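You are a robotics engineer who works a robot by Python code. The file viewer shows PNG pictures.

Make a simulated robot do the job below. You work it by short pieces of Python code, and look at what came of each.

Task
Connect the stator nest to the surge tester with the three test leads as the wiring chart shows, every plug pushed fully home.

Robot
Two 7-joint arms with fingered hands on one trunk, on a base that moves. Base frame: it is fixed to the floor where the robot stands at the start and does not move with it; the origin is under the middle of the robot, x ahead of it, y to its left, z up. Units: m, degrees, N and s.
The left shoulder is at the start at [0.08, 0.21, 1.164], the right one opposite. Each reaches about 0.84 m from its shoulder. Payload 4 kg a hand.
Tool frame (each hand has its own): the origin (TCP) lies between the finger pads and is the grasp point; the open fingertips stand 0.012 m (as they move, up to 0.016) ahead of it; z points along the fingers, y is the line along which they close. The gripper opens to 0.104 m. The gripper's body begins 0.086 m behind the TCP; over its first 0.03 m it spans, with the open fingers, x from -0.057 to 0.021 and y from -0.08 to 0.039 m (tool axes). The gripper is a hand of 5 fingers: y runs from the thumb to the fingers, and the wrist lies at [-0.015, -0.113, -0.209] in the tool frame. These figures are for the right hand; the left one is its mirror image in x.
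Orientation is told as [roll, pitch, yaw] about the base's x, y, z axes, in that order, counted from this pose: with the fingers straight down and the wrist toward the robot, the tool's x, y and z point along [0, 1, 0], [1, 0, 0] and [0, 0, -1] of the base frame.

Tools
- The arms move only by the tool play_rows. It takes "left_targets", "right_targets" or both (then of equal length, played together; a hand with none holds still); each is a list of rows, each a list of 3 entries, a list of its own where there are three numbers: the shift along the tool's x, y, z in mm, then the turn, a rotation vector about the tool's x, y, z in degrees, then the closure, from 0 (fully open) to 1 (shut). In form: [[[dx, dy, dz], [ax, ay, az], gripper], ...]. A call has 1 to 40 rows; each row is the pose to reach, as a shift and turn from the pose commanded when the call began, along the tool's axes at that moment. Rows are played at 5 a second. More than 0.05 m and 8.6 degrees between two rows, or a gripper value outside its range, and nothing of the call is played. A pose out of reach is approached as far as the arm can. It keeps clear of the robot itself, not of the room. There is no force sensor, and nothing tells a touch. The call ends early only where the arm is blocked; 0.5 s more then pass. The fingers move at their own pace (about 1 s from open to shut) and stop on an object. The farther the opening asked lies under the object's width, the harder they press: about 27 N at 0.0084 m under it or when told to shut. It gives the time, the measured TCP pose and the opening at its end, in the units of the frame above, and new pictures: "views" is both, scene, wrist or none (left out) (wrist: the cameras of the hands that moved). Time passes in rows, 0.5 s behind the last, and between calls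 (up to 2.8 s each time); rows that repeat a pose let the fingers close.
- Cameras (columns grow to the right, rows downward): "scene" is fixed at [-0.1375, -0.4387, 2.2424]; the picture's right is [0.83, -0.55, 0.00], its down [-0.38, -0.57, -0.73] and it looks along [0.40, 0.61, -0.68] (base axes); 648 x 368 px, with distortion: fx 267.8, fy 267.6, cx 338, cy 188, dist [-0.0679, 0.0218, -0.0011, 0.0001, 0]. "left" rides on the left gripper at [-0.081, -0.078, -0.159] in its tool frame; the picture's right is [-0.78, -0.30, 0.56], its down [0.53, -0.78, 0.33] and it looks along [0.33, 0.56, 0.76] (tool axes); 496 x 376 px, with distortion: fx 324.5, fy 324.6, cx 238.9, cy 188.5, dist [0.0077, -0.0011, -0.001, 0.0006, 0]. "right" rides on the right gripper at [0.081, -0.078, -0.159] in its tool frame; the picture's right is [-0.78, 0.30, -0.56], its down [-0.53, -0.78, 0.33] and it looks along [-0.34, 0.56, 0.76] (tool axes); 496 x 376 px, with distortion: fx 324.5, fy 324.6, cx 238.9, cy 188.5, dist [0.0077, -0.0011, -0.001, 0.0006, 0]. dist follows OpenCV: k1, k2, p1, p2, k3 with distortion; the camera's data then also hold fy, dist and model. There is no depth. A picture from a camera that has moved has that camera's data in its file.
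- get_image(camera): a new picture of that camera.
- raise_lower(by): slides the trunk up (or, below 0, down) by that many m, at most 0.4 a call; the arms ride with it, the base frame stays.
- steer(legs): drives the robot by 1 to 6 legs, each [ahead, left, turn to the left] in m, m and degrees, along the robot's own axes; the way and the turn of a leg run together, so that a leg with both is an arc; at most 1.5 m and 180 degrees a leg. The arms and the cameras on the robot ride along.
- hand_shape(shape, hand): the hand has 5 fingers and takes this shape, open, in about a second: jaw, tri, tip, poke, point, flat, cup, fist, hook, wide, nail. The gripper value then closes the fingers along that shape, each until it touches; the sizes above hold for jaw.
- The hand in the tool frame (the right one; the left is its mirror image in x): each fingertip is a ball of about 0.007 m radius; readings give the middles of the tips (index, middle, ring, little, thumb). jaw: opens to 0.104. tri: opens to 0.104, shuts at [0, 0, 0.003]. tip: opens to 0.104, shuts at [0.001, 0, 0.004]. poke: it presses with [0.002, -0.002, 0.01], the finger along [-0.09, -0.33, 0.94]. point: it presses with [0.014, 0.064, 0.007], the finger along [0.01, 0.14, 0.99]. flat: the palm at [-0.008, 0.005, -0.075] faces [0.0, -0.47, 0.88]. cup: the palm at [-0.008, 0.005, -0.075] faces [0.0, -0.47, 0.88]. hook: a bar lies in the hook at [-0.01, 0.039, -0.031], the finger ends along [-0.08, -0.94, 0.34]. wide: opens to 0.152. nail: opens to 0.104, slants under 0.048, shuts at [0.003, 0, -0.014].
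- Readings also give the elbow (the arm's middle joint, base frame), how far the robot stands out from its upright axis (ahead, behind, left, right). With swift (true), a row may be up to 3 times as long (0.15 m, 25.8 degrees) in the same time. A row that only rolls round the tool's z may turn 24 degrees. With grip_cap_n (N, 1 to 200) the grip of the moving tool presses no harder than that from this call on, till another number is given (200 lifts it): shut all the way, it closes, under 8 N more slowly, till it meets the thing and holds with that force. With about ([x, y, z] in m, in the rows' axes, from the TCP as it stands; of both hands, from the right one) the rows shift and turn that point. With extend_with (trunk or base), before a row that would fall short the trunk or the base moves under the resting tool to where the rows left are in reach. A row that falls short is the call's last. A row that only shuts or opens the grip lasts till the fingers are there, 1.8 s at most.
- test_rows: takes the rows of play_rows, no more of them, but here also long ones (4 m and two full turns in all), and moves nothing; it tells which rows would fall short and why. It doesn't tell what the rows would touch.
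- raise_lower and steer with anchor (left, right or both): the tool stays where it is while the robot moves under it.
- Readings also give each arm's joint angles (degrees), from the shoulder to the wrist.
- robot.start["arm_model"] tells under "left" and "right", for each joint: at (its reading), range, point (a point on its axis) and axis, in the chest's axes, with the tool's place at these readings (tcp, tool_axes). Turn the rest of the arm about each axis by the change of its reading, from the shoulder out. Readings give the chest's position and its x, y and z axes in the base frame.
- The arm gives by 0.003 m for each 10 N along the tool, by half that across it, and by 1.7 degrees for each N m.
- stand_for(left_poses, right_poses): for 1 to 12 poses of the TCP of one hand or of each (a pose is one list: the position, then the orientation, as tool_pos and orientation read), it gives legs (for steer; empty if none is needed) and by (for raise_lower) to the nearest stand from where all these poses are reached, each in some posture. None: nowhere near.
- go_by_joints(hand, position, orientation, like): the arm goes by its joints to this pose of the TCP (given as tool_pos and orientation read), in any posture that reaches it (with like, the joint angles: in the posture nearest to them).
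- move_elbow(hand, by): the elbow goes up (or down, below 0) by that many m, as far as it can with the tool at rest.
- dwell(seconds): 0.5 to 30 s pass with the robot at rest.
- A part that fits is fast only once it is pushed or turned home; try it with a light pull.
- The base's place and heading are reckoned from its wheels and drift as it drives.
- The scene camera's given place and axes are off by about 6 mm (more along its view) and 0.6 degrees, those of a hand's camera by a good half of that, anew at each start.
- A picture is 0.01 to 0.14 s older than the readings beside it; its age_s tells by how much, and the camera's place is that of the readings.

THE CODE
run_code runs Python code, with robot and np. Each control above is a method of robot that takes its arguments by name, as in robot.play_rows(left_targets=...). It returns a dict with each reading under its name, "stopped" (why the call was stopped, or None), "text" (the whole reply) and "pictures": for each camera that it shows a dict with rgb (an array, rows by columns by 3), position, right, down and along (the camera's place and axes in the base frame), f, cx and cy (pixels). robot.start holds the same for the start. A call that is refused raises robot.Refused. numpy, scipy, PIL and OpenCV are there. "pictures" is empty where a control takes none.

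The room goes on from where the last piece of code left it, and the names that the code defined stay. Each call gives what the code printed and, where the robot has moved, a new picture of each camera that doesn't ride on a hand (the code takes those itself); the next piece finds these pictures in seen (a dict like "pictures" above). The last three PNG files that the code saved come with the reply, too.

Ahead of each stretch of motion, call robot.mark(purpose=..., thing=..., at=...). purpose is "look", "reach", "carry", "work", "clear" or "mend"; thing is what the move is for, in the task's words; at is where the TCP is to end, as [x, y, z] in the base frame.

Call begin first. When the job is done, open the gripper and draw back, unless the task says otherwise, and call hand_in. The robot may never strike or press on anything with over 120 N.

Request:
begin()

```text
The code runs in /workdir/runs/start0.
time_s: 0.0
left_tool_pos: [0.3575, 0.3037, 1.2264]
left_orientation: [-0.1, 0.1, 0.0]
left_finger_gap: 0.1038
left_shape: jaw
left_fingertips: [[-0.0053, 0.0582, 0.0032], [0.0113, 0.0594, 0.0042], [0.0279, 0.0592, 0.0001], [0.0431, 0.0566, -0.0191], [0.0007, -0.0589, 0.0025]]
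left_joint angles: [74.1, 102.3, -28.2, 104.9, 97.8, -115.3, 36.8]
left_elbow: [0.1518, 0.4984, 1.2099]
right_tool_pos: [0.5165, -0.405, 1.1789]
right_orientation: [0.1, 0.0, 0.0]
right_finger_gap: 0.1035
right_shape: jaw
right_fingertips: [[0.0062, 0.0583, 0.003], [-0.0113, 0.0589, 0.004], [-0.0279, 0.0595, -0.0003], [-0.0427, 0.0561, -0.0189], [-0.0005, -0.06, 0.0021]]
right_joint angles: [63.2, 94.1, -43.5, 77.2, 74.9, -99.7, 8.9]
right_elbow: [0.2022, -0.4846, 1.17]
trunk travel left (down, up): [-0.539, 0.301]
robot x, y, heading: [-0.0027, 0.0011, -0.1]
stands out: [0.592, 0.27, 0.567, 0.547]
chest position: [0.0024, 0.0003, 1.1639]
chest axes: [[1.0, 0.0, -0.0021], [0.0, 1.0, 0.0001], [0.0021, -0.0001, 1.0]]
at 0 s; pictures: scene
```

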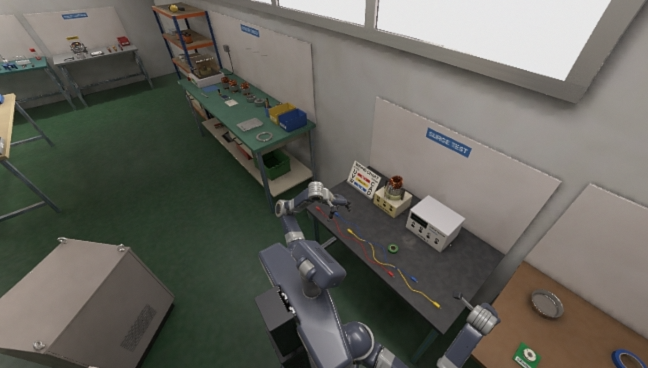

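```python
import cv2, numpy as np
from PIL import Image
print({k:(v if k not in('pictures','text') else None) for k,v in robot.start.items()})
def save(img,name,scale=1,crop=None):
    a=img if crop is None else img[crop[1]:crop[3],crop[0]:crop[2]]
    if scale!=1: a=cv2.resize(a,None,fx=scale,fy=scale,interpolation=cv2.INTER_CUBIC)
    Image.fromarray(a).save(name)
s=robot.get_image(camera='scene'); l=robot.get_image(camera='left'); r=robot.get_image(camera='right')
print(s.keys())
for nm,x in (('scene',s),('left',l),('right',r)):
    p=x['pictures'][nm]; print({k:v for k,v in p.items() if k!='rgb'})
S0=s['pictures']['scene'];L0=l['pictures']['left'];R0=r['pictures']['right']
save(S0['rgb'],'s.png',5,(290,140,520,345)); save(L0['rgb'],'l.png',2); save(R0['rgb'],'r.png',2)
```

```text
{'stopped': None, 'text': None, 'time_s': 0.0, 'left_tool_pos': [0.3575, 0.3037, 1.2264], 'left_orientation': [-0.1, 0.1, 0.0], 'left_finger_gap': 0.1038, 'left_shape': 'jaw', 'left_fingertips': [[-0.0053, 0.0582, 0.0032], [0.0113, 0.0594, 0.0042], [0.0279, 0.0592, 0.0001], [0.0431, 0.0566, -0.0191], [0.0007, -0.0589, 0.0025]], 'left_joint angles': [74.1, 102.3, -28.2, 104.9, 97.8, -115.3, 36.8], 'left_elbow': [0.1518, 0.4984, 1.2099], 'right_tool_pos': [0.5165, -0.405, 1.1789], 'right_orientation': [0.1, 0.0, 0.0], 'right_finger_gap': 0.1035, 'right_shape': 'jaw', 'right_fingertips': [[0.0062, 0.0583, 0.003], [-0.0113, 0.0589, 0.004], [-0.0279, 0.0595, -0.0003], [-0.0427, 0.0561, -0.0189], [-0.0005, -0.06, 0.0021]], 'right_joint angles': [63.2, 94.1, -43.5, 77.2, 74.9, -99.7, 8.9], 'right_elbow': [0.2022, -0.4846, 1.17], 'trunk travel left (down, up)': [-0.539, 0.301], 'robot x, y, heading': [-0.0027, 0.0011, -0.1], 'stands out': [0.592, 0.27, 0.567, 0.547], 'chest position': [0.0024, 0.0003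, 1.1639], 'chest axes': [[1.0, 0.0, -0.0021], [0.0, 1.0, 0.0001], [0.0021, -0.0001, 1.0]], 'pictures': None, 'arm_model': {'left': {'at': [74.14, 102.33, -28.19, 104.89, 97.85, -115.28, 36.77], 'range': [[-107.0, 107.0], [-66.0, 124.0], [-147.0, 147.0], [2.0, 147.0], [-164.0, 164.0], [-115.0, 115.0], [-172.0, 172.0]], 'point': [[0.0774, 0.2102, 0.0702], [0.0776, 0.2102, 0.0002], [0.1016, 0.2947, 0.0195], [0.1495, 0.4983, 0.0472], [0.1729, 0.4298, 0.1133], [0.238, 0.3194, 0.272], [0.2803, 0.3194, 0.2163]], 'axis': [[-0.0021, 0.0001, 1.0], [0.9619, -0.2732, 0.002], [-0.2665, -0.9398, -0.214], [0.8764, -0.1438, -0.4596], [-0.3192, 0.5411, -0.778], [-0.4769, -0.8012, -0.3616], [-0.6043, 0.0, 0.7968]], 'slides': [False, False, False, False, False, False, False], 'tcp': [0.3521, 0.3044, 0.0632], 'tool_axes': [[-0.0001, 1.0, -0.0001], [1.0, 0.0001, 0.0031], [0.0031, -0.0001, -1.0]]}, 'right': {'at': [63.21, 94.12, -43.5, 77.23, 74.89, -99.72, 8.88], 'range': [[-107.0, 107.0], [-66.0, 124.0], [-147.0, 147.0], [2.0, 147.0], [-164.0, 164.0], [-115.0, 115.0], [-172.0, 172.0]], 'point': [[0.0774, -0.2098, 0.0703], [0.0776, -0.2098, 0.0003], [0.118, -0.29, 0.0068], [0.2006, -0.4841, 0.0077], [0.2592, -0.4506, 0.0788], [0.3967, -0.4198, 0.2263], [0.439, -0.4198, 0.1705]], 'axis': [[0.0021, -0.0001, -1.0], [-0.8927, -0.4507, -0.0018], [0.4494, -0.8904, 0.0729], [-0.6712, -0.2827, 0.6852], [0.6743, 0.1512, 0.7228], [0.1223, -0.9882, 0.0926], [0.604, 0.0001, -0.797]], 'slides': [False, False, False, False, False, False, False], 'tcp': [0.5108, -0.4047, 0.0174], 'tool_axes': [[0.0007, 1.0, 0.0006], [1.0, -0.0007, 0.0027], [0.0027, 0.0006, -1.0]]}}}
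dict_keys(['stopped', 'text', 'taken', 'pictures'])
{'position': array([-0.1375, -0.4387,  2.2424]), 'right': array([ 0.8342, -0.5514,  0.    ]), 'down': array([-0.3772, -0.5707, -0.7294]), 'along': array([ 0.4022,  0.6085, -0.6841]), 'f': 267.8, 'cx': 338.0, 'cy': 188.0, 'fy': 267.6, 'dist': array([-0.0679,  0.0218, -0.0011,  0.0001,  0.    ]), 'model': 'radial', 'age_s': 0.079}
{'position': array([0.2788, 0.2222, 1.3836]), 'right': array([-0.2968, -0.7756, -0.5572]), 'down': array([-0.7771,  0.5353, -0.3311]), 'along': array([ 0.555 ,  0.3347, -0.7615]), 'f': 324.5, 'cx': 238.9, 'cy': 188.5, 'fy': 324.6, 'dist': array([ 0.0077, -0.0011, -0.001 ,  0.0006,  0.    ]), 'model': 'radial', 'age_s': 0.04}
{'position': array([ 0.4381, -0.3245,  1.3379]), 'right': array([ 0.2965, -0.7769,  0.5554]), 'down': array([-0.7778, -0.5339, -0.3317]), 'along': array([ 0.5542, -0.3336, -0.7626]), 'f': 324.5, 'cx': 238.9, 'cy': 188.5, 'fy': 324.6, 'dist': array([ 0.0077, -0.0011, -0.001 ,  0.0006,  0.    ]), 'model': 'radial', 'age_s': 0.033}
at 0 s; pictures: s.png, l.png, r.png
```

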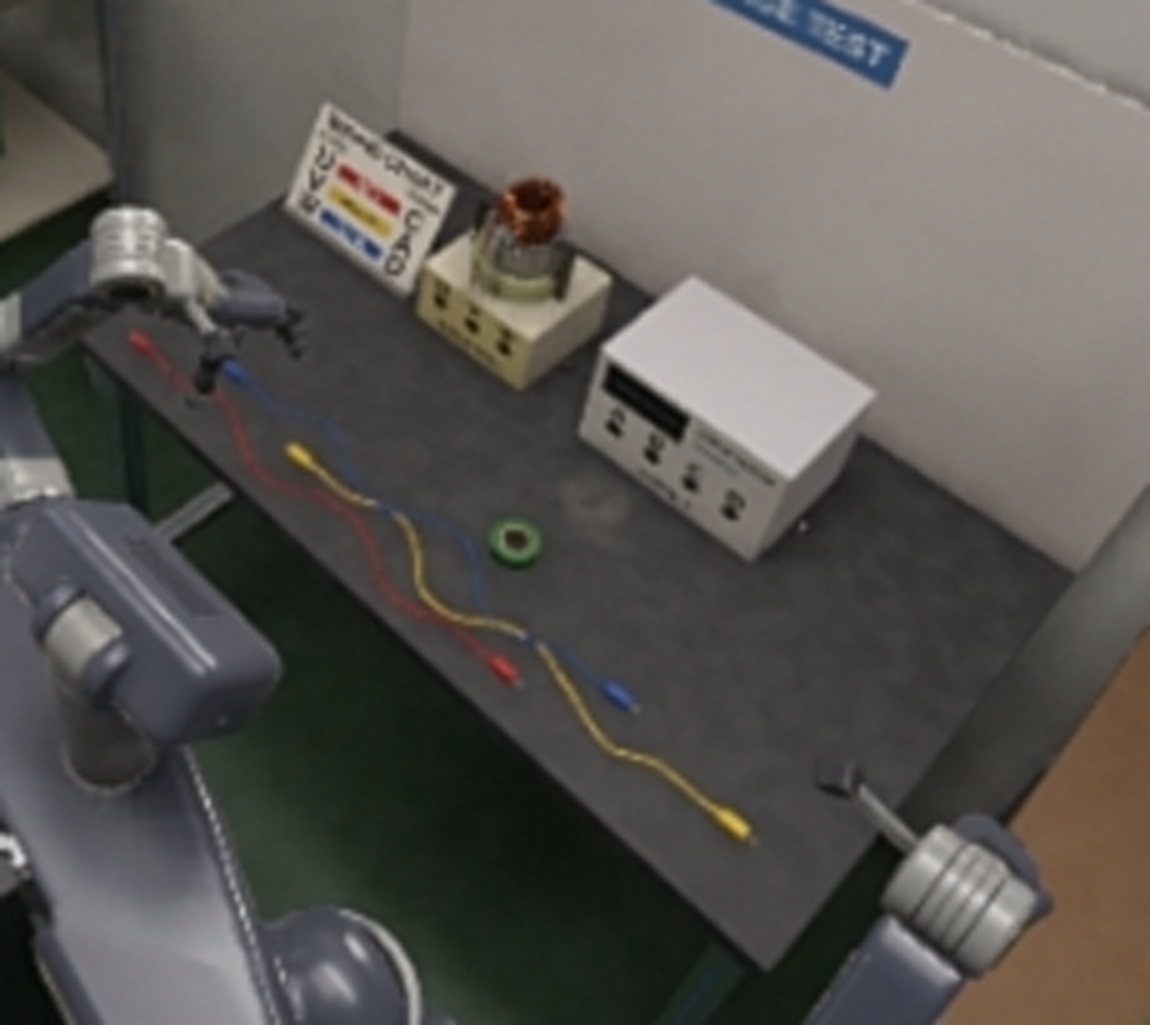

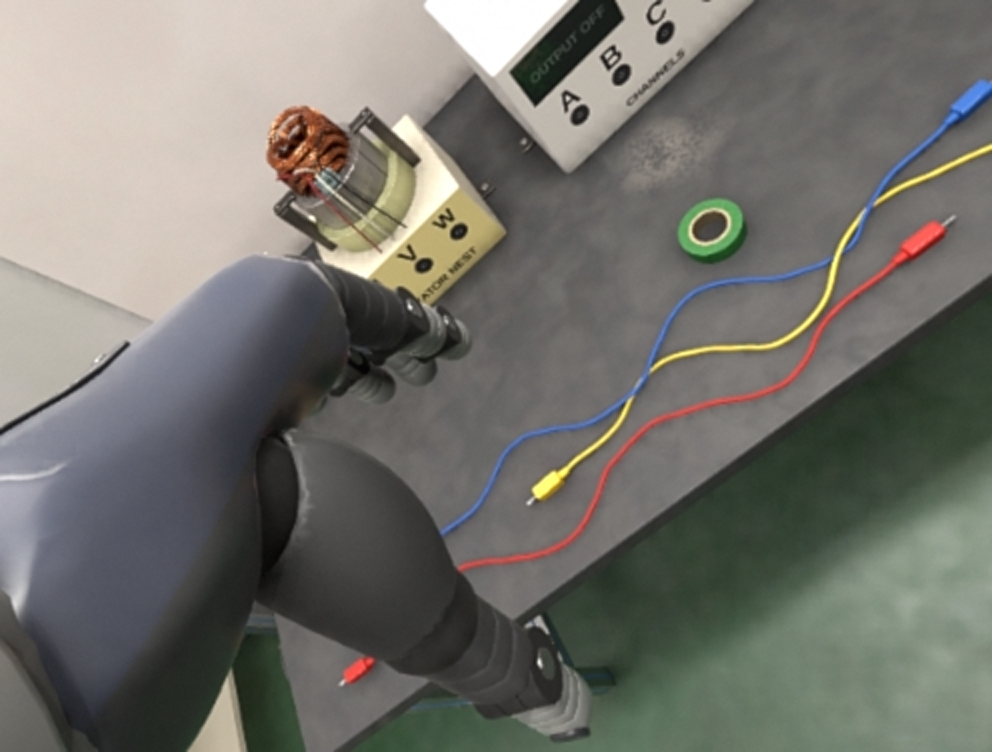

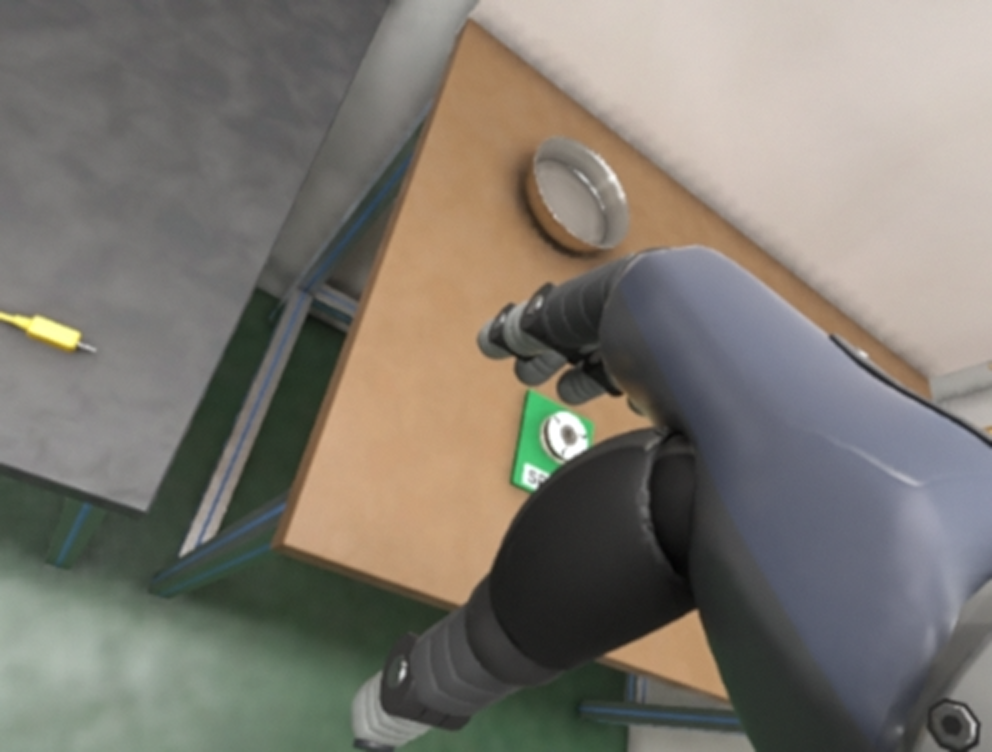

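```python
def K_of(p): return np.array([[p['f'],0,p['cx']],[0,p['fy'],p['cy']],[0,0,1.]])
def Rc(p):
    M=np.array([p['right'],p['down'],p['along']],float)
    u,_,vt=np.linalg.svd(M); return u@vt
def ray(p,uv):
    x=cv2.undistortPoints(np.array(uv,float).reshape(-1,1,2),K_of(p),np.array(p['dist'],float)).reshape(-1,2)[0]
    d=Rc(p).T@np.array([x[0],x[1],1]); return np.array(p['position'],float),d/np.linalg.norm(d)
def proj(p,X):
    X=np.array(X,float).reshape(-1,3); Xc=(X-p['position'])@Rc(p).T
    uv,_=cv2.projectPoints(Xc,np.zeros(3),np.zeros(3),K_of(p),np.array(p['dist'],float)); return uv.reshape(-1,2).squeeze()
def onz(p,uv,z):
    o,d=ray(p,uv); return o+d*(z-o[2])/d[2]
def tri(obs):
    A=np.zeros((3,3));b=np.zeros(3)
    for p,uv in obs:
        o,d=ray(p,uv); M=np.eye(3)-np.outer(d,d); A+=M;b+=M@o
    X=np.linalg.solve(A,b)
    return X,[np.round(proj(p,X)-np.array(uv),1) for p,uv in obs]
def zoom(img,name,crop,scale,grid=10,marks=None):
    x0,y0,x1,y1=crop
    a=cv2.resize(img[y0:y1,x0:x1],None,fx=scale,fy=scale,interpolation=cv2.INTER_CUBIC).copy()
    if grid:
        for x in range((x0//grid+1)*grid,x1,grid):
            X=int((x-x0+.5)*scale); cv2.line(a,(X,0),(X,8),(0,255,255),1); cv2.putText(a,str(x),(X-12,20),0,0.38,(0,255,255),1)
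        for y in range((y0//grid+1)*grid,y1,grid):
            Y=int((y-y0+.5)*scale); cv2.line(a,(0,Y),(8,Y),(0,255,255),1); cv2.putText(a,str(y),(10,Y+4),0,0.38,(0,255,255),1)
    if marks is not None:
        for m in np.array(marks).reshape(-1,2):
            c=(int((m[0]-x0+.5)*scale),int((m[1]-y0+.5)*scale)); cv2.drawMarker(a,c,(255,0,255),cv2.MARKER_CROSS,9,1)
    Image.fromarray(a).save(name)
np.set_printoptions(precision=4,suppress=True)
zoom(S0['rgb'],'a.png',(342,152,418,222),14)
zoom(S0['rgb'],'b.png',(398,190,474,260),14)
zoom(L0['rgb'],'c.png',(170,0,390,160),5,20)
```

```text
at 0 s; pictures: a.png, b.png, c.png
```

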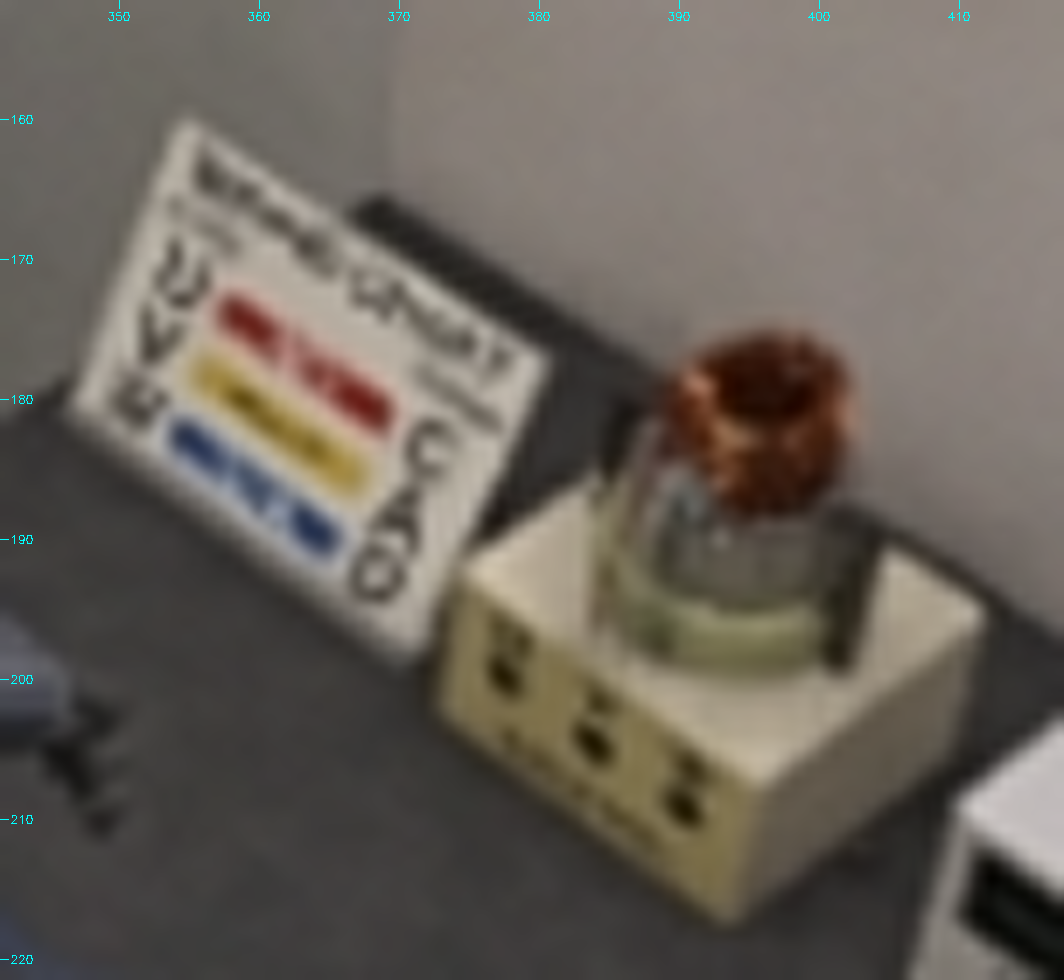

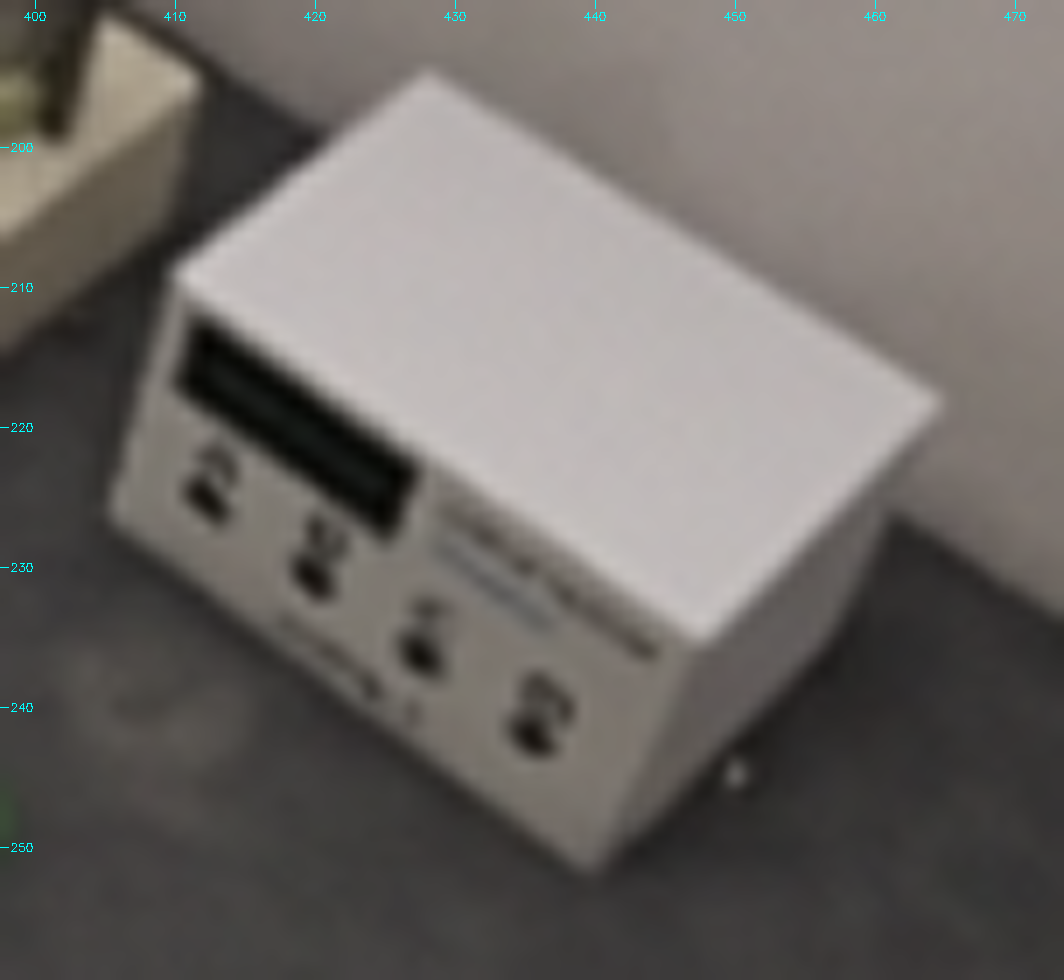

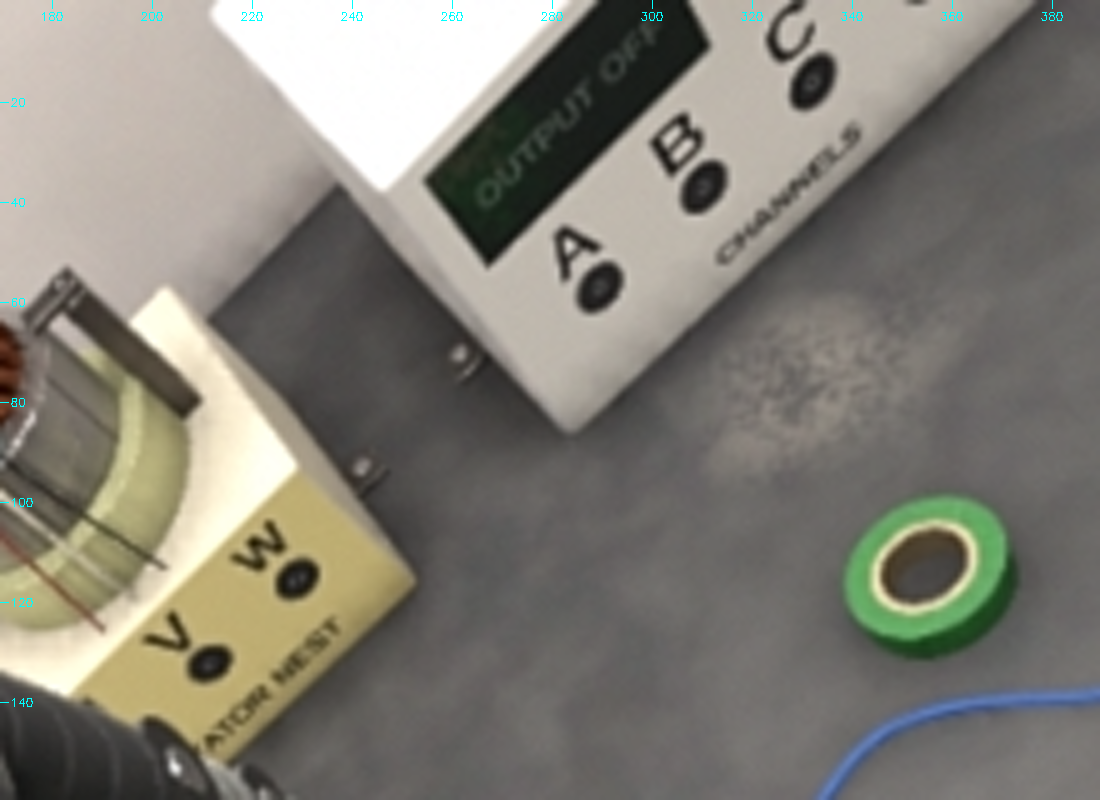

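```python
def zp(crop,scale,x,y): return (crop[0]+x/scale-.5, crop[1]+y/scale-.5)
ca=(342,152);cb=(398,190);cc=(170,0)
P={}
for n,a,b in [('V',zp(ca,14,592,741),zp(cc,5,209,662)),('W',zp(ca,14,681,806),zp(cc,5,297,578)),
 ('A',zp(cb,14,207,502),zp(cc,5,599,287)),('B',zp(cb,14,312,578),zp(cc,5,703,186)),('C',zp(cb,14,421,655),zp(cc,5,812,82)),
 ('tbl',zp(cb,14,106,519),zp(cc,5,571,436)),('ttl',zp(cb,14,172,272),zp(cc,5,385,192)),
 ('nbr',zp(ca,14,730,927),zp(cc,5,418,580)),('ntr',zp(ca,14,762,785),zp(cc,5,297,468)),('ntrb',zp(ca,14,985,610),zp(cc,5,166,285)),
 ('tape',zp((290,140),5,516,539),zp(cc,5,925,567)),
 ('yelL',zp((290,140),5,299,457),zp((0,0),2,548,486)),('redR',zp((290,140),5,503,668),zp((0,0),2,923,239)),('bluR',zp((290,140),5,618,693),zp((0,0),2,972,99)),('redL',zp((290,140),5,141,344),zp((0,0),2,357,669))]:
    X,e=tri([(S0,a),(L0,b)]); P[n]=X; print(n,X,e)
print('yelR',tri([(S0,zp((290,140),5,733,824)),(R0,zp((0,0),2,54,333))]))
print('corner',tri([(S0,zp((290,140),5,768,970)),(R0,zp((0,0),2,147,512))]))
zoom(L0['rgb'],'a.png',(240,200,330,270),10)
zoom(L0['rgb'],'b.png',(400,20,496,150),8)
zoom(R0['rgb'],'c.png',(0,140,70,195),14)
```

```text
V [0.8524 0.4692 0.8585] [array([0. , 0.2]), array([-0.4, -0.1])]
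W [0.8592 0.4094 0.8597] [array([0. , 0.2]), array([-0.6, -0.1])]
A [0.8888 0.2211 0.855 ] [array([-0.,  0.]), array([-0.1, -0.1])]
B [0.8978 0.1612 0.8544] [array([-0.,  0.]), array([-0.1, -0.1])]
C [0.9075 0.1016 0.8532] [array([-0. ,  0.1]), array([-0.3, -0.2])]
tbl [0.8846 0.2703 0.7954] [array([ 0. , -0.1]), array([0.2, 0.1])]
ttl [0.8833 0.2697 0.9722] [array([0. , 0.4]), array([-1.2, -0.3])]
nbr [0.8693 0.3713 0.7984] [array([-0. ,  0.1]), array([-0.3, -0.1])]
ntr [0.8734 0.374  0.8989] [array([0. , 0.2]), array([-0.5, -0.1])]
ntrb [1.0461 0.3966 0.905 ] [array([0. , 0.2]), array([-0.7, -0.1])]
tape [0.686  0.1805 0.8153] [array([-0.1,  0.2]), array([-0.5, -0.4])]
yelL [0.5408 0.4491 0.8008] [array([ 0., -0.]), array([0. , 0.1])]
redR [0.5582 0.0566 0.8063] [array([ 0., -0.]), array([0., 0.])]
bluR [ 0.6474 -0.0434  0.806 ] [array([-0.1,  0.1]), array([-0.4, -0.4])]
redL [0.4738 0.7573 0.7853] [array([-0.,  0.]), array([-0., -0.])]
yelR (array([ 0.6266, -0.2299,  0.8346]), [array([-0.1, -0.3]), array([0.8, 0.9])])
corner (array([ 0.5543, -0.3495,  0.8078]), [array([-0.5, -0.3]), array([2.1, 0.2])])
at 0 s; pictures: a.png, b.png, c.png
```

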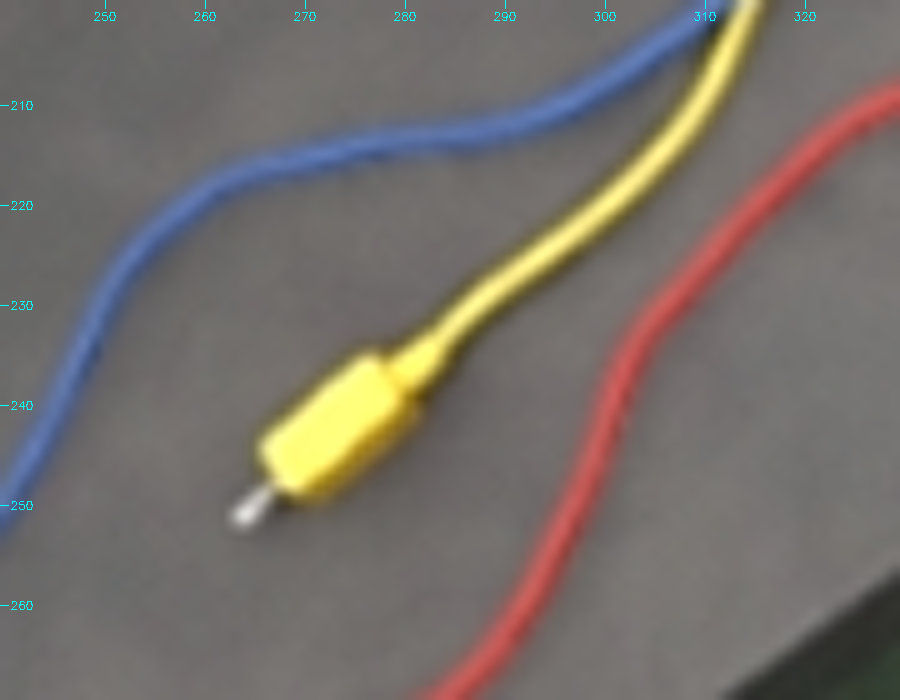

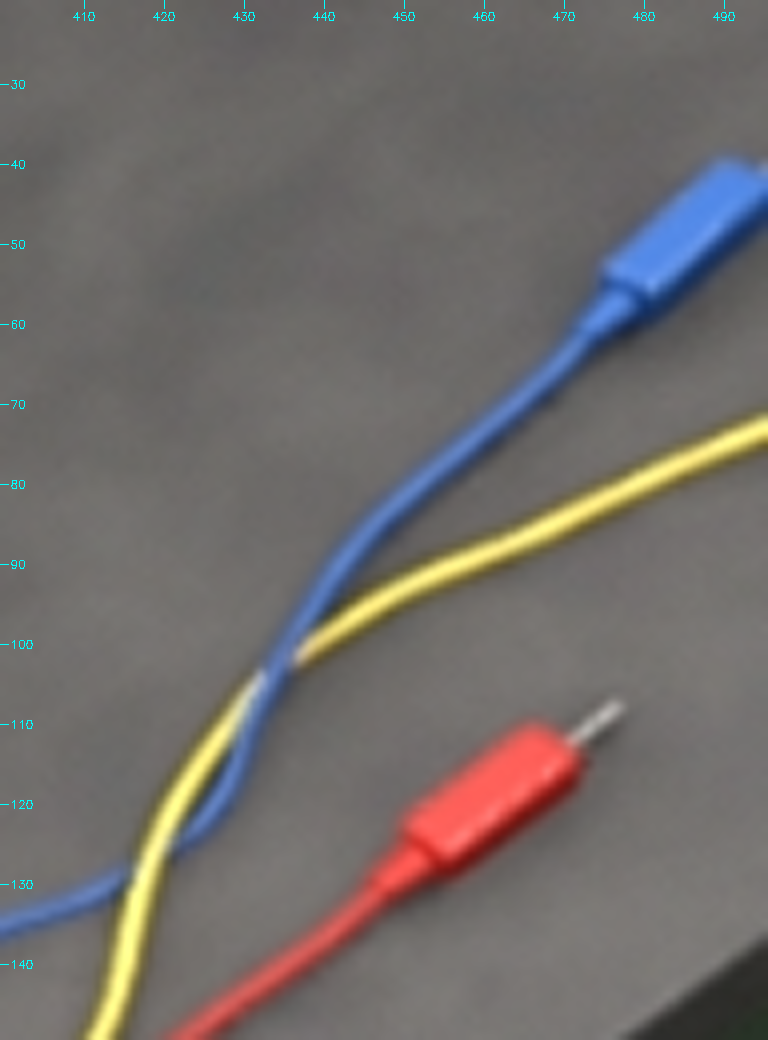

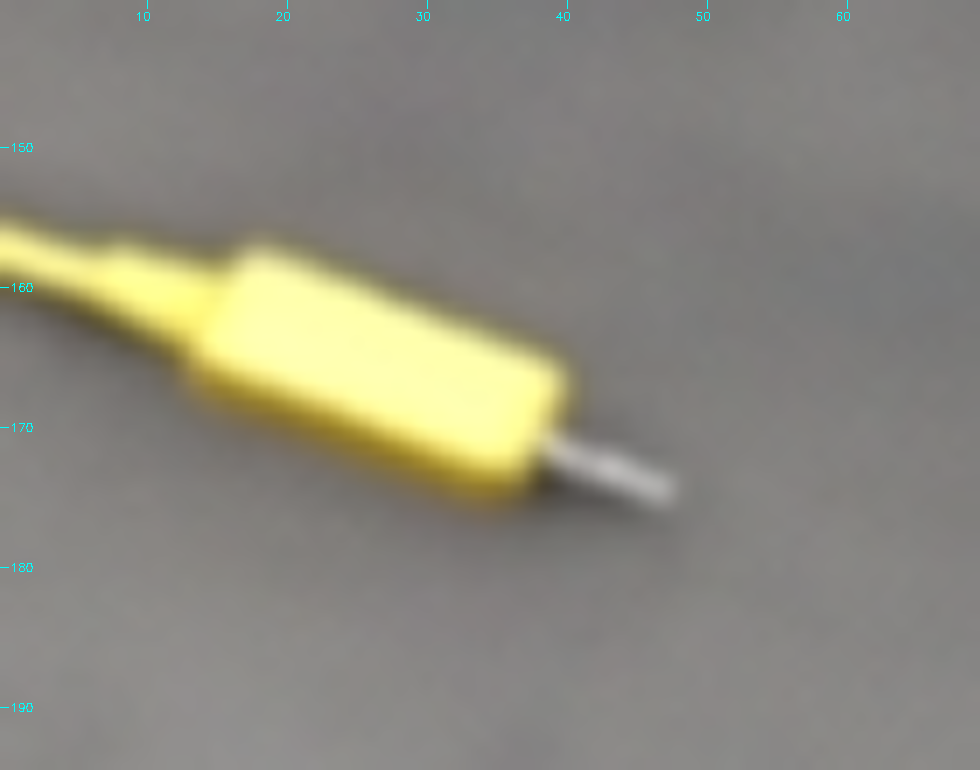

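```python
from scipy.spatial.transform import Rotation as Rot, Slerp
from scipy.optimize import least_squares
ZT=0.80
def ortho(p,z,xr=(0.35,1.2),yr=(-0.45,0.95),res=0.001):
    xs=np.arange(xr[1],xr[0],-res); ys=np.arange(yr[1],yr[0],-res)
    X,Y=np.meshgrid(xs,ys,indexing='ij'); Pw=np.stack([X,Y,np.full_like(X,z)],-1).reshape(-1,3)
    Xc=(Pw-p['position'])@Rc(p).T; x=Xc[:,0]/Xc[:,2]; y=Xc[:,1]/Xc[:,2]; k=p['dist']; r2=x*x+y*y
    f=1+k[0]*r2+k[1]*r2*r2
    u=p['f']*(x*f+2*k[2]*x*y+k[3]*(r2+2*x*x))+p['cx']; v=p['fy']*(y*f+k[2]*(r2+2*y*y)+2*k[3]*x*y)+p['cy']
    u[Xc[:,2]<0]=-9
    a=cv2.remap(p['rgb'],u.reshape(X.shape).astype('f4'),v.reshape(X.shape).astype('f4'),cv2.INTER_CUBIC)
    st=0.1 if res>=0.0005 else 0.02
    for x in np.arange(np.ceil(xr[0]/st)*st,xr[1],st):
        i=int((xr[1]-x)/res); cv2.line(a,(0,i),(12,i),(0,255,255),1); cv2.putText(a,'%.2f'%x,(14,i+4),0,.4,(0,255,255),1)
    for y in np.arange(np.ceil(yr[0]/st)*st,yr[1],st):
        j=int((yr[1]-y)/res); cv2.line(a,(j,0),(j,12),(0,255,255),1); cv2.putText(a,'%.2f'%y,(j-14,26),0,.4,(0,255,255),1)
    return a
save(ortho(S0,0.805),'a.png'); save(ortho(L0,0.805),'b.png')
zoom(S0['rgb'],'c.png',(220,200,460,368),5,20)
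c5=(290,140)
for n,uv in dict(fl=(85,345),fr=(768,970),br=(1075,572),bl=(392,130)).items(): print(n,onz(S0,zp(c5,5,*uv),0.8))
for uv in [(330,290),(340,300),(350,310),(360,320),(380,335)]: print(uv,onz(S0,uv,0.3),onz(S0,uv,0.0))
print('stator top',tri([(S0,zp(ca,14,765,385)),(L0,zp((0,0),2,296,137))]))
print('clamp foot',tri([(S0,zp(ca,14,838,668)),(L0,zp(cc,5,190,412))]))
```

```text
fl [0.3984 0.7885 0.8   ]
fr [ 0.5593 -0.3516  0.8   ]
br [ 1.2562 -0.2544  0.8   ]
bl [1.0836 0.9392 0.8   ]
(330, 290) [0.3286 0.3768 0.3   ] [0.4006 0.5027 0.    ]
(340, 300) [0.3485 0.2698 0.3   ] [0.4236 0.3793 0.    ]
(350, 310) [0.3672 0.1682 0.3   ] [ 0.4452  0.2619 -0.    ]
(360, 320) [0.3849 0.0713 0.3   ] [0.4655 0.1501 0.    ]
(380, 335) [ 0.4377 -0.0847  0.3   ] [ 0.5265 -0.03    0.    ]
stator top (array([0.9498, 0.4828, 1.0373]), [array([0.3, 0.6]), array([-2.2,  0.2])])
clamp foot (array([0.9618, 0.4137, 0.8966]), [array([0. , 0.2]), array([-0.5, -0.1])])
at 0 s; pictures: a.png, b.png, c.png
```

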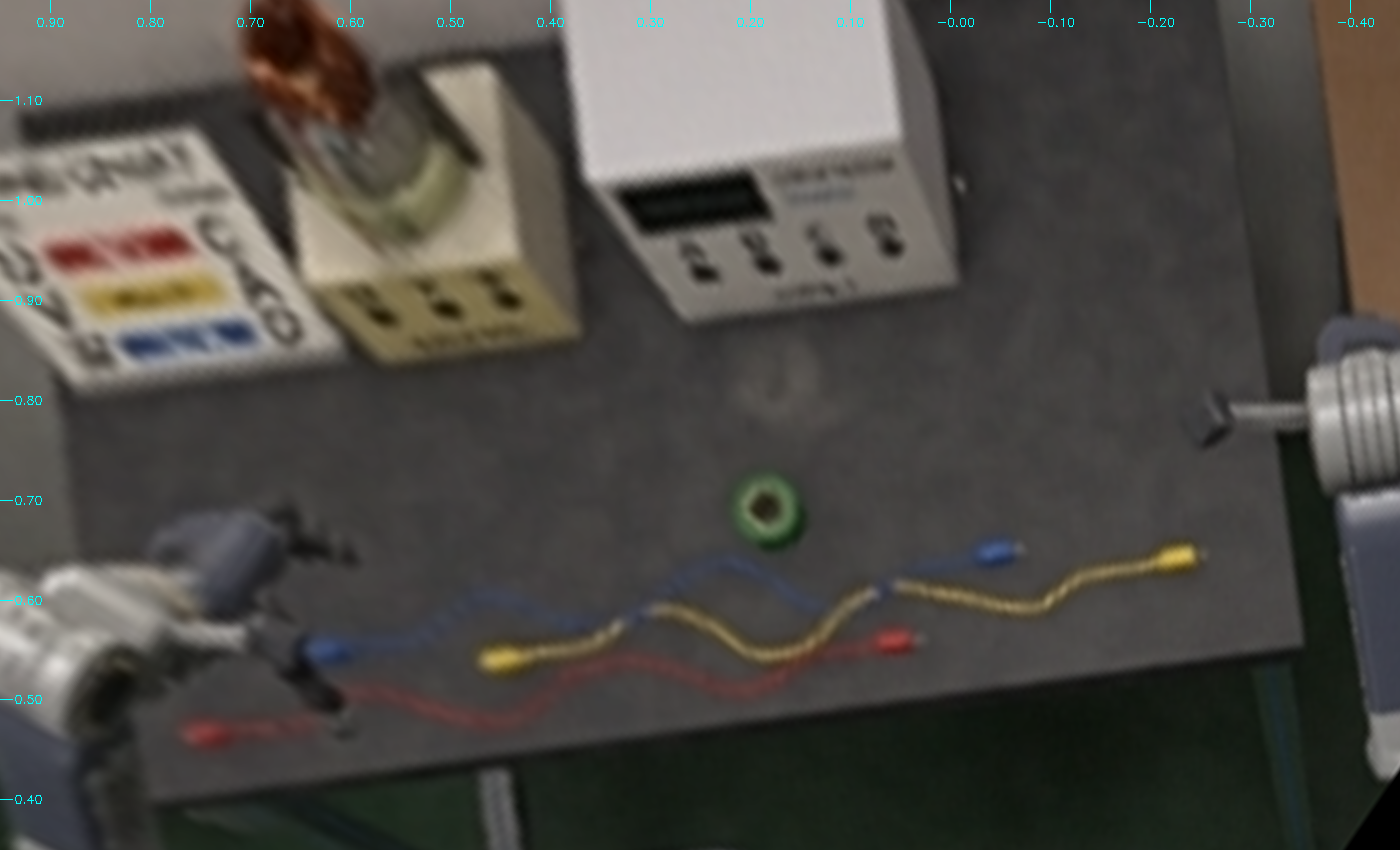

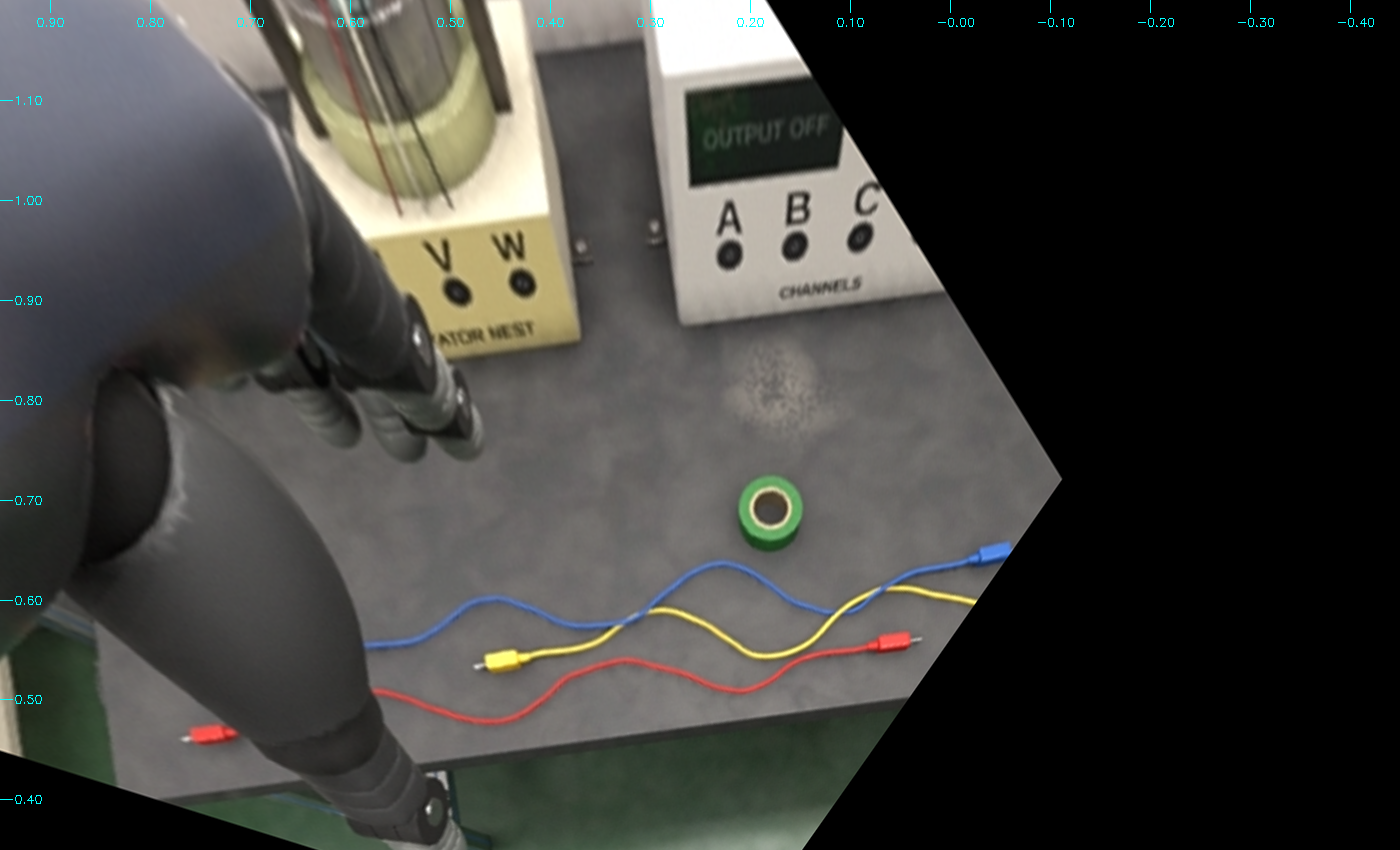

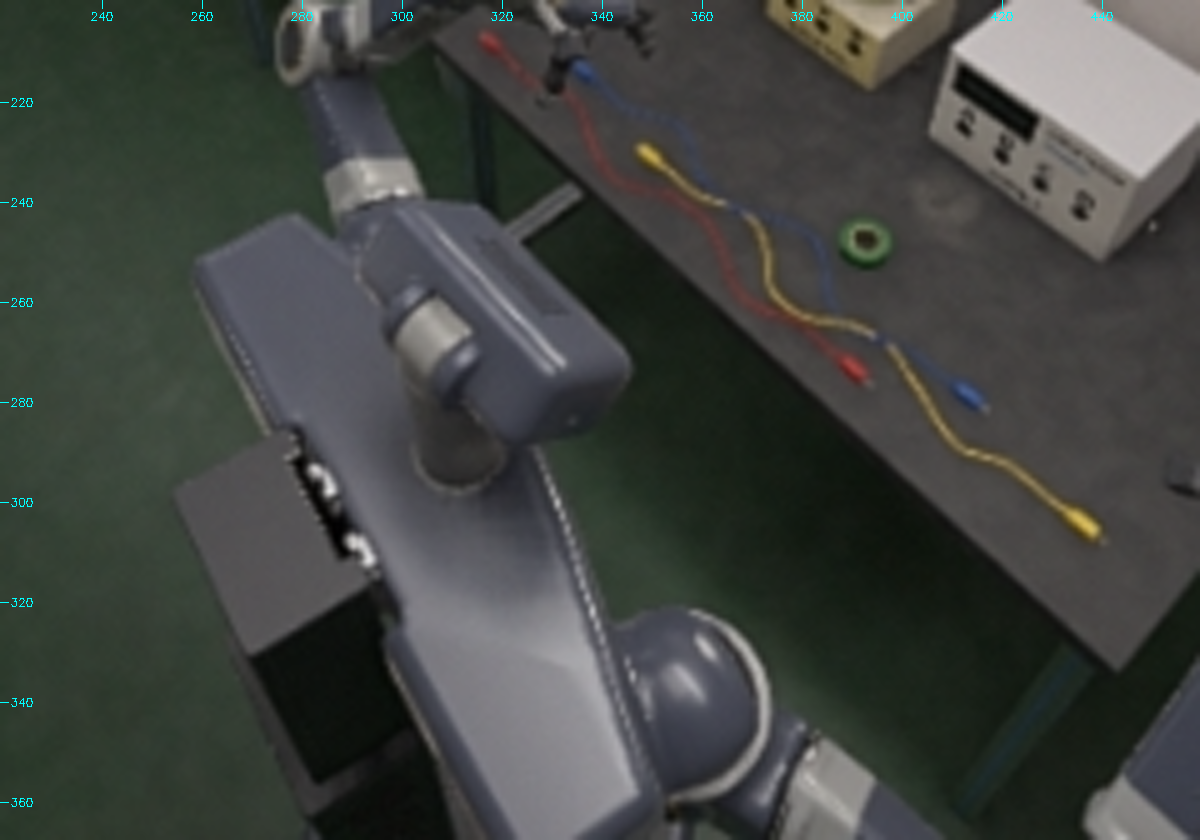

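```python
AM=robot.start['arm_model']
def fk(h,q):
    m=AM[h]; R=np.eye(3); t=np.zeros(3); pts=[]
    for i in range(7):
        a=np.array(m['axis'][i]);a/=np.linalg.norm(a); p=np.array(m['point'][i]); pts.append(R@p+t)
        Ri=Rot.from_rotvec(a*np.radians(q[i]-m['at'][i])).as_matrix(); ti=p-Ri@p
        t=R@ti+t; R=R@Ri
    return R@np.array(m['tcp'])+t, R@np.array(m['tool_axes']).T, pts
def ik(h,pc,Rw,q0=None):
    m=AM[h]; rg=np.array(m['range']); mid=rg.mean(1); hw=(rg[:,1]-rg[:,0])/2
    q0=np.clip(m['at'] if q0 is None else q0,rg[:,0]+1,rg[:,1]-1)
    def f(q):
        p,R,_=fk(h,q); return np.r_[(p-pc)*1000,Rot.from_matrix(R@Rw.T).as_rotvec()*300,0.5*((q-mid)/hw)**3]
    s=least_squares(f,q0,bounds=(rg[:,0],rg[:,1]),max_nfev=80)
    return s.x,np.linalg.norm(s.fun[:6])
R00=np.array([[0,1,0],[1,0,0],[0,0,-1.]]).T
def R_of(o): return Rot.from_euler('xyz',o,degrees=True).as_matrix()@R00
def o_of(R): return Rot.from_matrix(R@R00.T).as_euler('xyz',degrees=True)
def Rz(a): return Rot.from_euler('z',a,degrees=True).as_matrix()
def Rgrip(h,az,t,roll=0):
    d=Rz(az)@[1,0,0]; g=np.array([0,0,-1.]); c,s=np.cos(np.radians(t)),np.sin(np.radians(t))
    z=d*s+g*c; x=(d*c-g*s)*(1 if h=='right' else -1); R=np.array([x,np.cross(z,x),z]).T
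    return Rot.from_rotvec(d*np.radians(roll)).as_matrix()@R
def chk(h,stand,poses):
    q=None
    for n,p,R in poses:
        q,e=ik(h,np.array(p)-stand,R,q); print('  ',n,np.round(q),round(e,1),'elbow',np.round(fk(h,q)[2][3]+stand,2))
T=38
for st in [(0.18,-0.15,1.164),(0.18,-0.25,1.164),(0.18,-0.08,1.164)]:
    print(st)
    chk('left',np.array(st),[('blue',(0.635,-0.133,.808),Rgrip('left',-90,T)),('D',(0.89,-0.085,.857),Rgrip('left',0,T)),('Dr',(0.89,-0.085,.857),Rgrip('left',0,T,-25)),('red',(0.56,-0.021,.808),Rgrip('left',-90,T)),
      ('yel',(0.607,-0.315,.808),Rgrip('left',-90,T)),('A',(0.89,0.095,.857),Rgrip('left',0,T)),('Ar',(0.89,0.095,.857),Rgrip('left',0,T,-25))])
print(Rgrip('left',0,T,-25)@[0.015,-0.113,-0.209],Rgrip('left',0,T,0)@[0.015,-0.113,-0.209])
```

```text
(0.18, -0.15, 1.164)
   blue [ 69.  19. -95. 104.  28. -52.  42.] 0.0 elbow [0.28 0.16 0.88]
   D [ 107.  -65.  -90.   71. -115.  -46.  124.] 115.2 elbow [ 0.32 -0.21  1.04]
   Dr [107. -65. -90.  80. -83. -44. 111.] 120.3 elbow [ 0.32 -0.2   1.04]
   red [-15. -16.  26. 116.  46. -68.   1.] 0.0 elbow [0.16 0.08 0.88]
   yel [-30.  13. -17.  92.  -4. -54.  63.] 0.0 elbow [0.31 0.04 0.87]
   A [-21.  49.  26.  52. -61. -66. 109.] 0.0 elbow [ 0.45 -0.02  0.95]
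   Ar [-22.  55.  47.  58. -45. -66.  94.] 0.0 elbow [ 0.47 -0.04  0.98]
(0.18, -0.25, 1.164)
   blue [  77.   53. -111.  105.   51.  -32.   49.] 0.0 elbow [0.29 0.2  0.99]
   D [ -8.  53. -26.  45. -29. -83. 130.] 0.0 elbow [ 0.49 -0.06  0.97]
   Dr [-11.  49.   4.  55. -24. -77. 118.] 0.0 elbow [ 0.47 -0.08  0.95]
   red [-34. -10.  67. 108.  56. -84. -14.] 0.0 elbow [ 0.2  -0.02  0.87]
   yel [-12.   1. -18. 104.   9. -55.  42.] 0.0 elbow [ 0.25 -0.03  0.86]
   A [-15.  50.  39.  54. -62. -56.  96.] 0.0 elbow [ 0.47 -0.11  0.96]
   Ar [-12.  60.  57.  54. -46. -61.  79.] 0.0 elbow [ 0.5  -0.11  1.  ]
(0.18, -0.08, 1.164)
   blue [ 42.  17. -80. 100.  16. -52.  55.] 0.0 elbow [0.31 0.2  0.88]
   D [-33.  75. -44.   2.  -8. -77. 150.] 9.2 elbow [ 0.51 -0.01  1.07]
   Dr [-25.  62.  -8.  32. -23. -76. 142.] 0.0 elbow [0.49 0.02 1.01]
   red [-19. -16.  13. 118.  32. -59.  16.] 0.0 elbow [0.16 0.16 0.88]
   yel [-39.  23. -18.  80. -10. -54.  75.] 0.0 elbow [0.34 0.07 0.88]
   A [-26.  52.  24.  46. -64. -71. 118.] 0.0 elbow [0.46 0.02 0.96]
   Ar [-30.  56.  48.  56. -51. -66. 103.] 0.0 elbow [ 0.46 -0.    0.99]
[-0.1405 -0.0367  0.1886] [-0.1405 -0.113   0.1555]
at 0 s; pictures: none, as the robot has not moved
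```

```python
B8=Rz(8)
zoom(S0['rgb'],'a.png',(400,240,648,368),5,20)
print('brown corner z .8',B8.T@onz(R0,(137,273),0.8))
print('brown leg foot',B8.T@onz(R0,(80,293),0.0),B8.T@onz(R0,(30,281),0.0))
print('brown back corner',B8.T@tri([(S0,(524,261)),(R0,(235,10))])[0])
print('bowl',B8.T@tri([(S0,(546,304)),(R0,(290,97))])[0])
for z in (0.7,0.75,0.8,0.85): print(z,B8.T@onz(R0,(137,273),z))
def pose(h,az,t,p,roll=0):
    return list(B8@np.array(p))+list(o_of(Rgrip(h,az+8,t,roll)))
ps=[pose('left',-90,T,(0.635,-0.133,.808)),pose('left',-90,T,(0.56,-0.021,.808)),pose('left',-90,T,(0.607,-0.315,.808)),pose('left',0,T,(0.89,-0.085,.857)),pose('left',0,T,(0.89,0.095,.857))]
ps=[[float(x) for x in p] for p in ps]
print(np.round(ps,3))
print(robot.stand_for(left_poses=ps)['text'])
```

```text
brown corner z .8 [ 0.5065 -0.5203  0.8   ]
brown leg foot [ 0.5526 -0.5538  0.    ] [ 0.5459 -0.3893  0.    ]
brown back corner [ 1.2245 -0.5304  0.8266]
bowl [ 0.9997 -0.7157  0.8732]
0.7 [ 0.5285 -0.5459  0.7   ]
0.75 [ 0.5175 -0.5331  0.75  ]
0.8 [ 0.5065 -0.5203  0.8   ]
0.85 [ 0.4956 -0.5074  0.85  ]
[[  0.647  -0.043   0.808 -38.      0.      8.   ]
 [  0.557   0.057   0.808 -38.      0.      8.   ]
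 [  0.645  -0.227   0.808 -38.      0.      8.   ]
 [  0.893   0.04    0.857 -38.      0.     98.   ]
 [  0.868   0.218   0.857 -38.      0.     98.   ]]
legs: [[0.3, -0.075, 0.0]]
by: 0.0
at 0 s; pictures: scene, a.png
```

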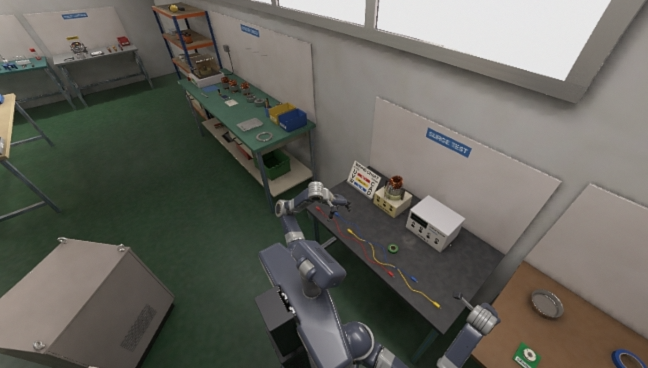

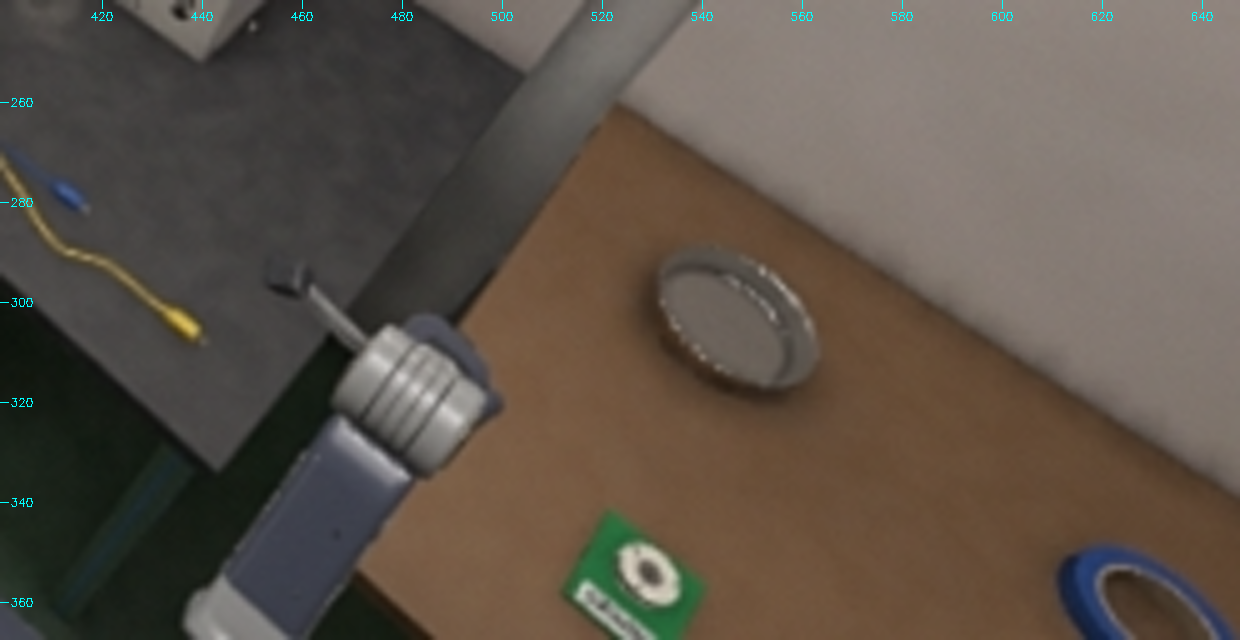

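```python
def leg(dx,dy,th):
    t=np.radians(th)
    if abs(t)<1e-6: return [dx,dy,0.]
    M=np.array([[np.sin(t),-(1-np.cos(t))],[1-np.cos(t),np.sin(t)]])/t
    a=np.linalg.solve(M,[dx,dy]); return [float(a[0]),float(a[1]),float(th)]
def show(r,keys=None):
    for k,v in r.items():
        if k in('text','pictures'): continue
        if keys is None or any(s in k for s in keys): print(k,v)
robot.mark(purpose='reach',thing='blue test lead',at=[0.647,-0.043,0.808])
r=robot.steer(legs=[leg(0.215,-0.19,8)]); show(r); ST=r
def pic(c): return robot.get_image(camera=c)['pictures'][c]
L1=pic('left'); R1=pic('right')
save(L1['rgb'],'l.png',2); save(R1['rgb'],'r.png',2)
```

```text
stopped None
time_s 2.4
left_tool_pos [0.5279, 0.1646, 1.2254]
left_orientation [0.0, 0.2, 7.8]
left_finger_gap 0.1038
left_shape jaw
left_fingertips [[-0.0053, 0.0582, 0.0032], [0.0113, 0.0594, 0.0042], [0.0279, 0.0592, 0.0001], [0.0431, 0.0566, -0.0191], [0.0007, -0.0589, 0.0025]]
left_joint angles [74.1, 102.3, -28.3, 104.8, 97.8, -115.3, 36.7]
left_elbow [0.2976, 0.3298, 1.2108]
right_tool_pos [0.7819, -0.5167, 1.178]
right_orientation [0.1, 0.2, 7.8]
right_finger_gap 0.1035
right_shape jaw
right_fingertips [[0.0062, 0.0583, 0.003], [-0.0113, 0.0589, 0.004], [-0.0279, 0.0595, -0.0003], [-0.0427, 0.0561, -0.0189], [-0.0005, -0.06, 0.0021]]
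right_joint angles [63.1, 94.2, -43.5, 77.1, 74.9, -99.8, 8.8]
right_elbow [0.4824, -0.6382, 1.1735]
trunk travel left (down, up) [-0.539, 0.301]
robot x, y, heading [0.2141, -0.1854, 7.7]
stands out [0.593, 0.27, 0.566, 0.548]
chest position [0.217, -0.1856, 1.1645]
chest axes [[0.9907, 0.1357, -0.003], [-0.1357, 0.9907, 0.0007], [0.0031, -0.0003, 1.0]]
at 2 s; pictures: scene, l.png, r.png
```

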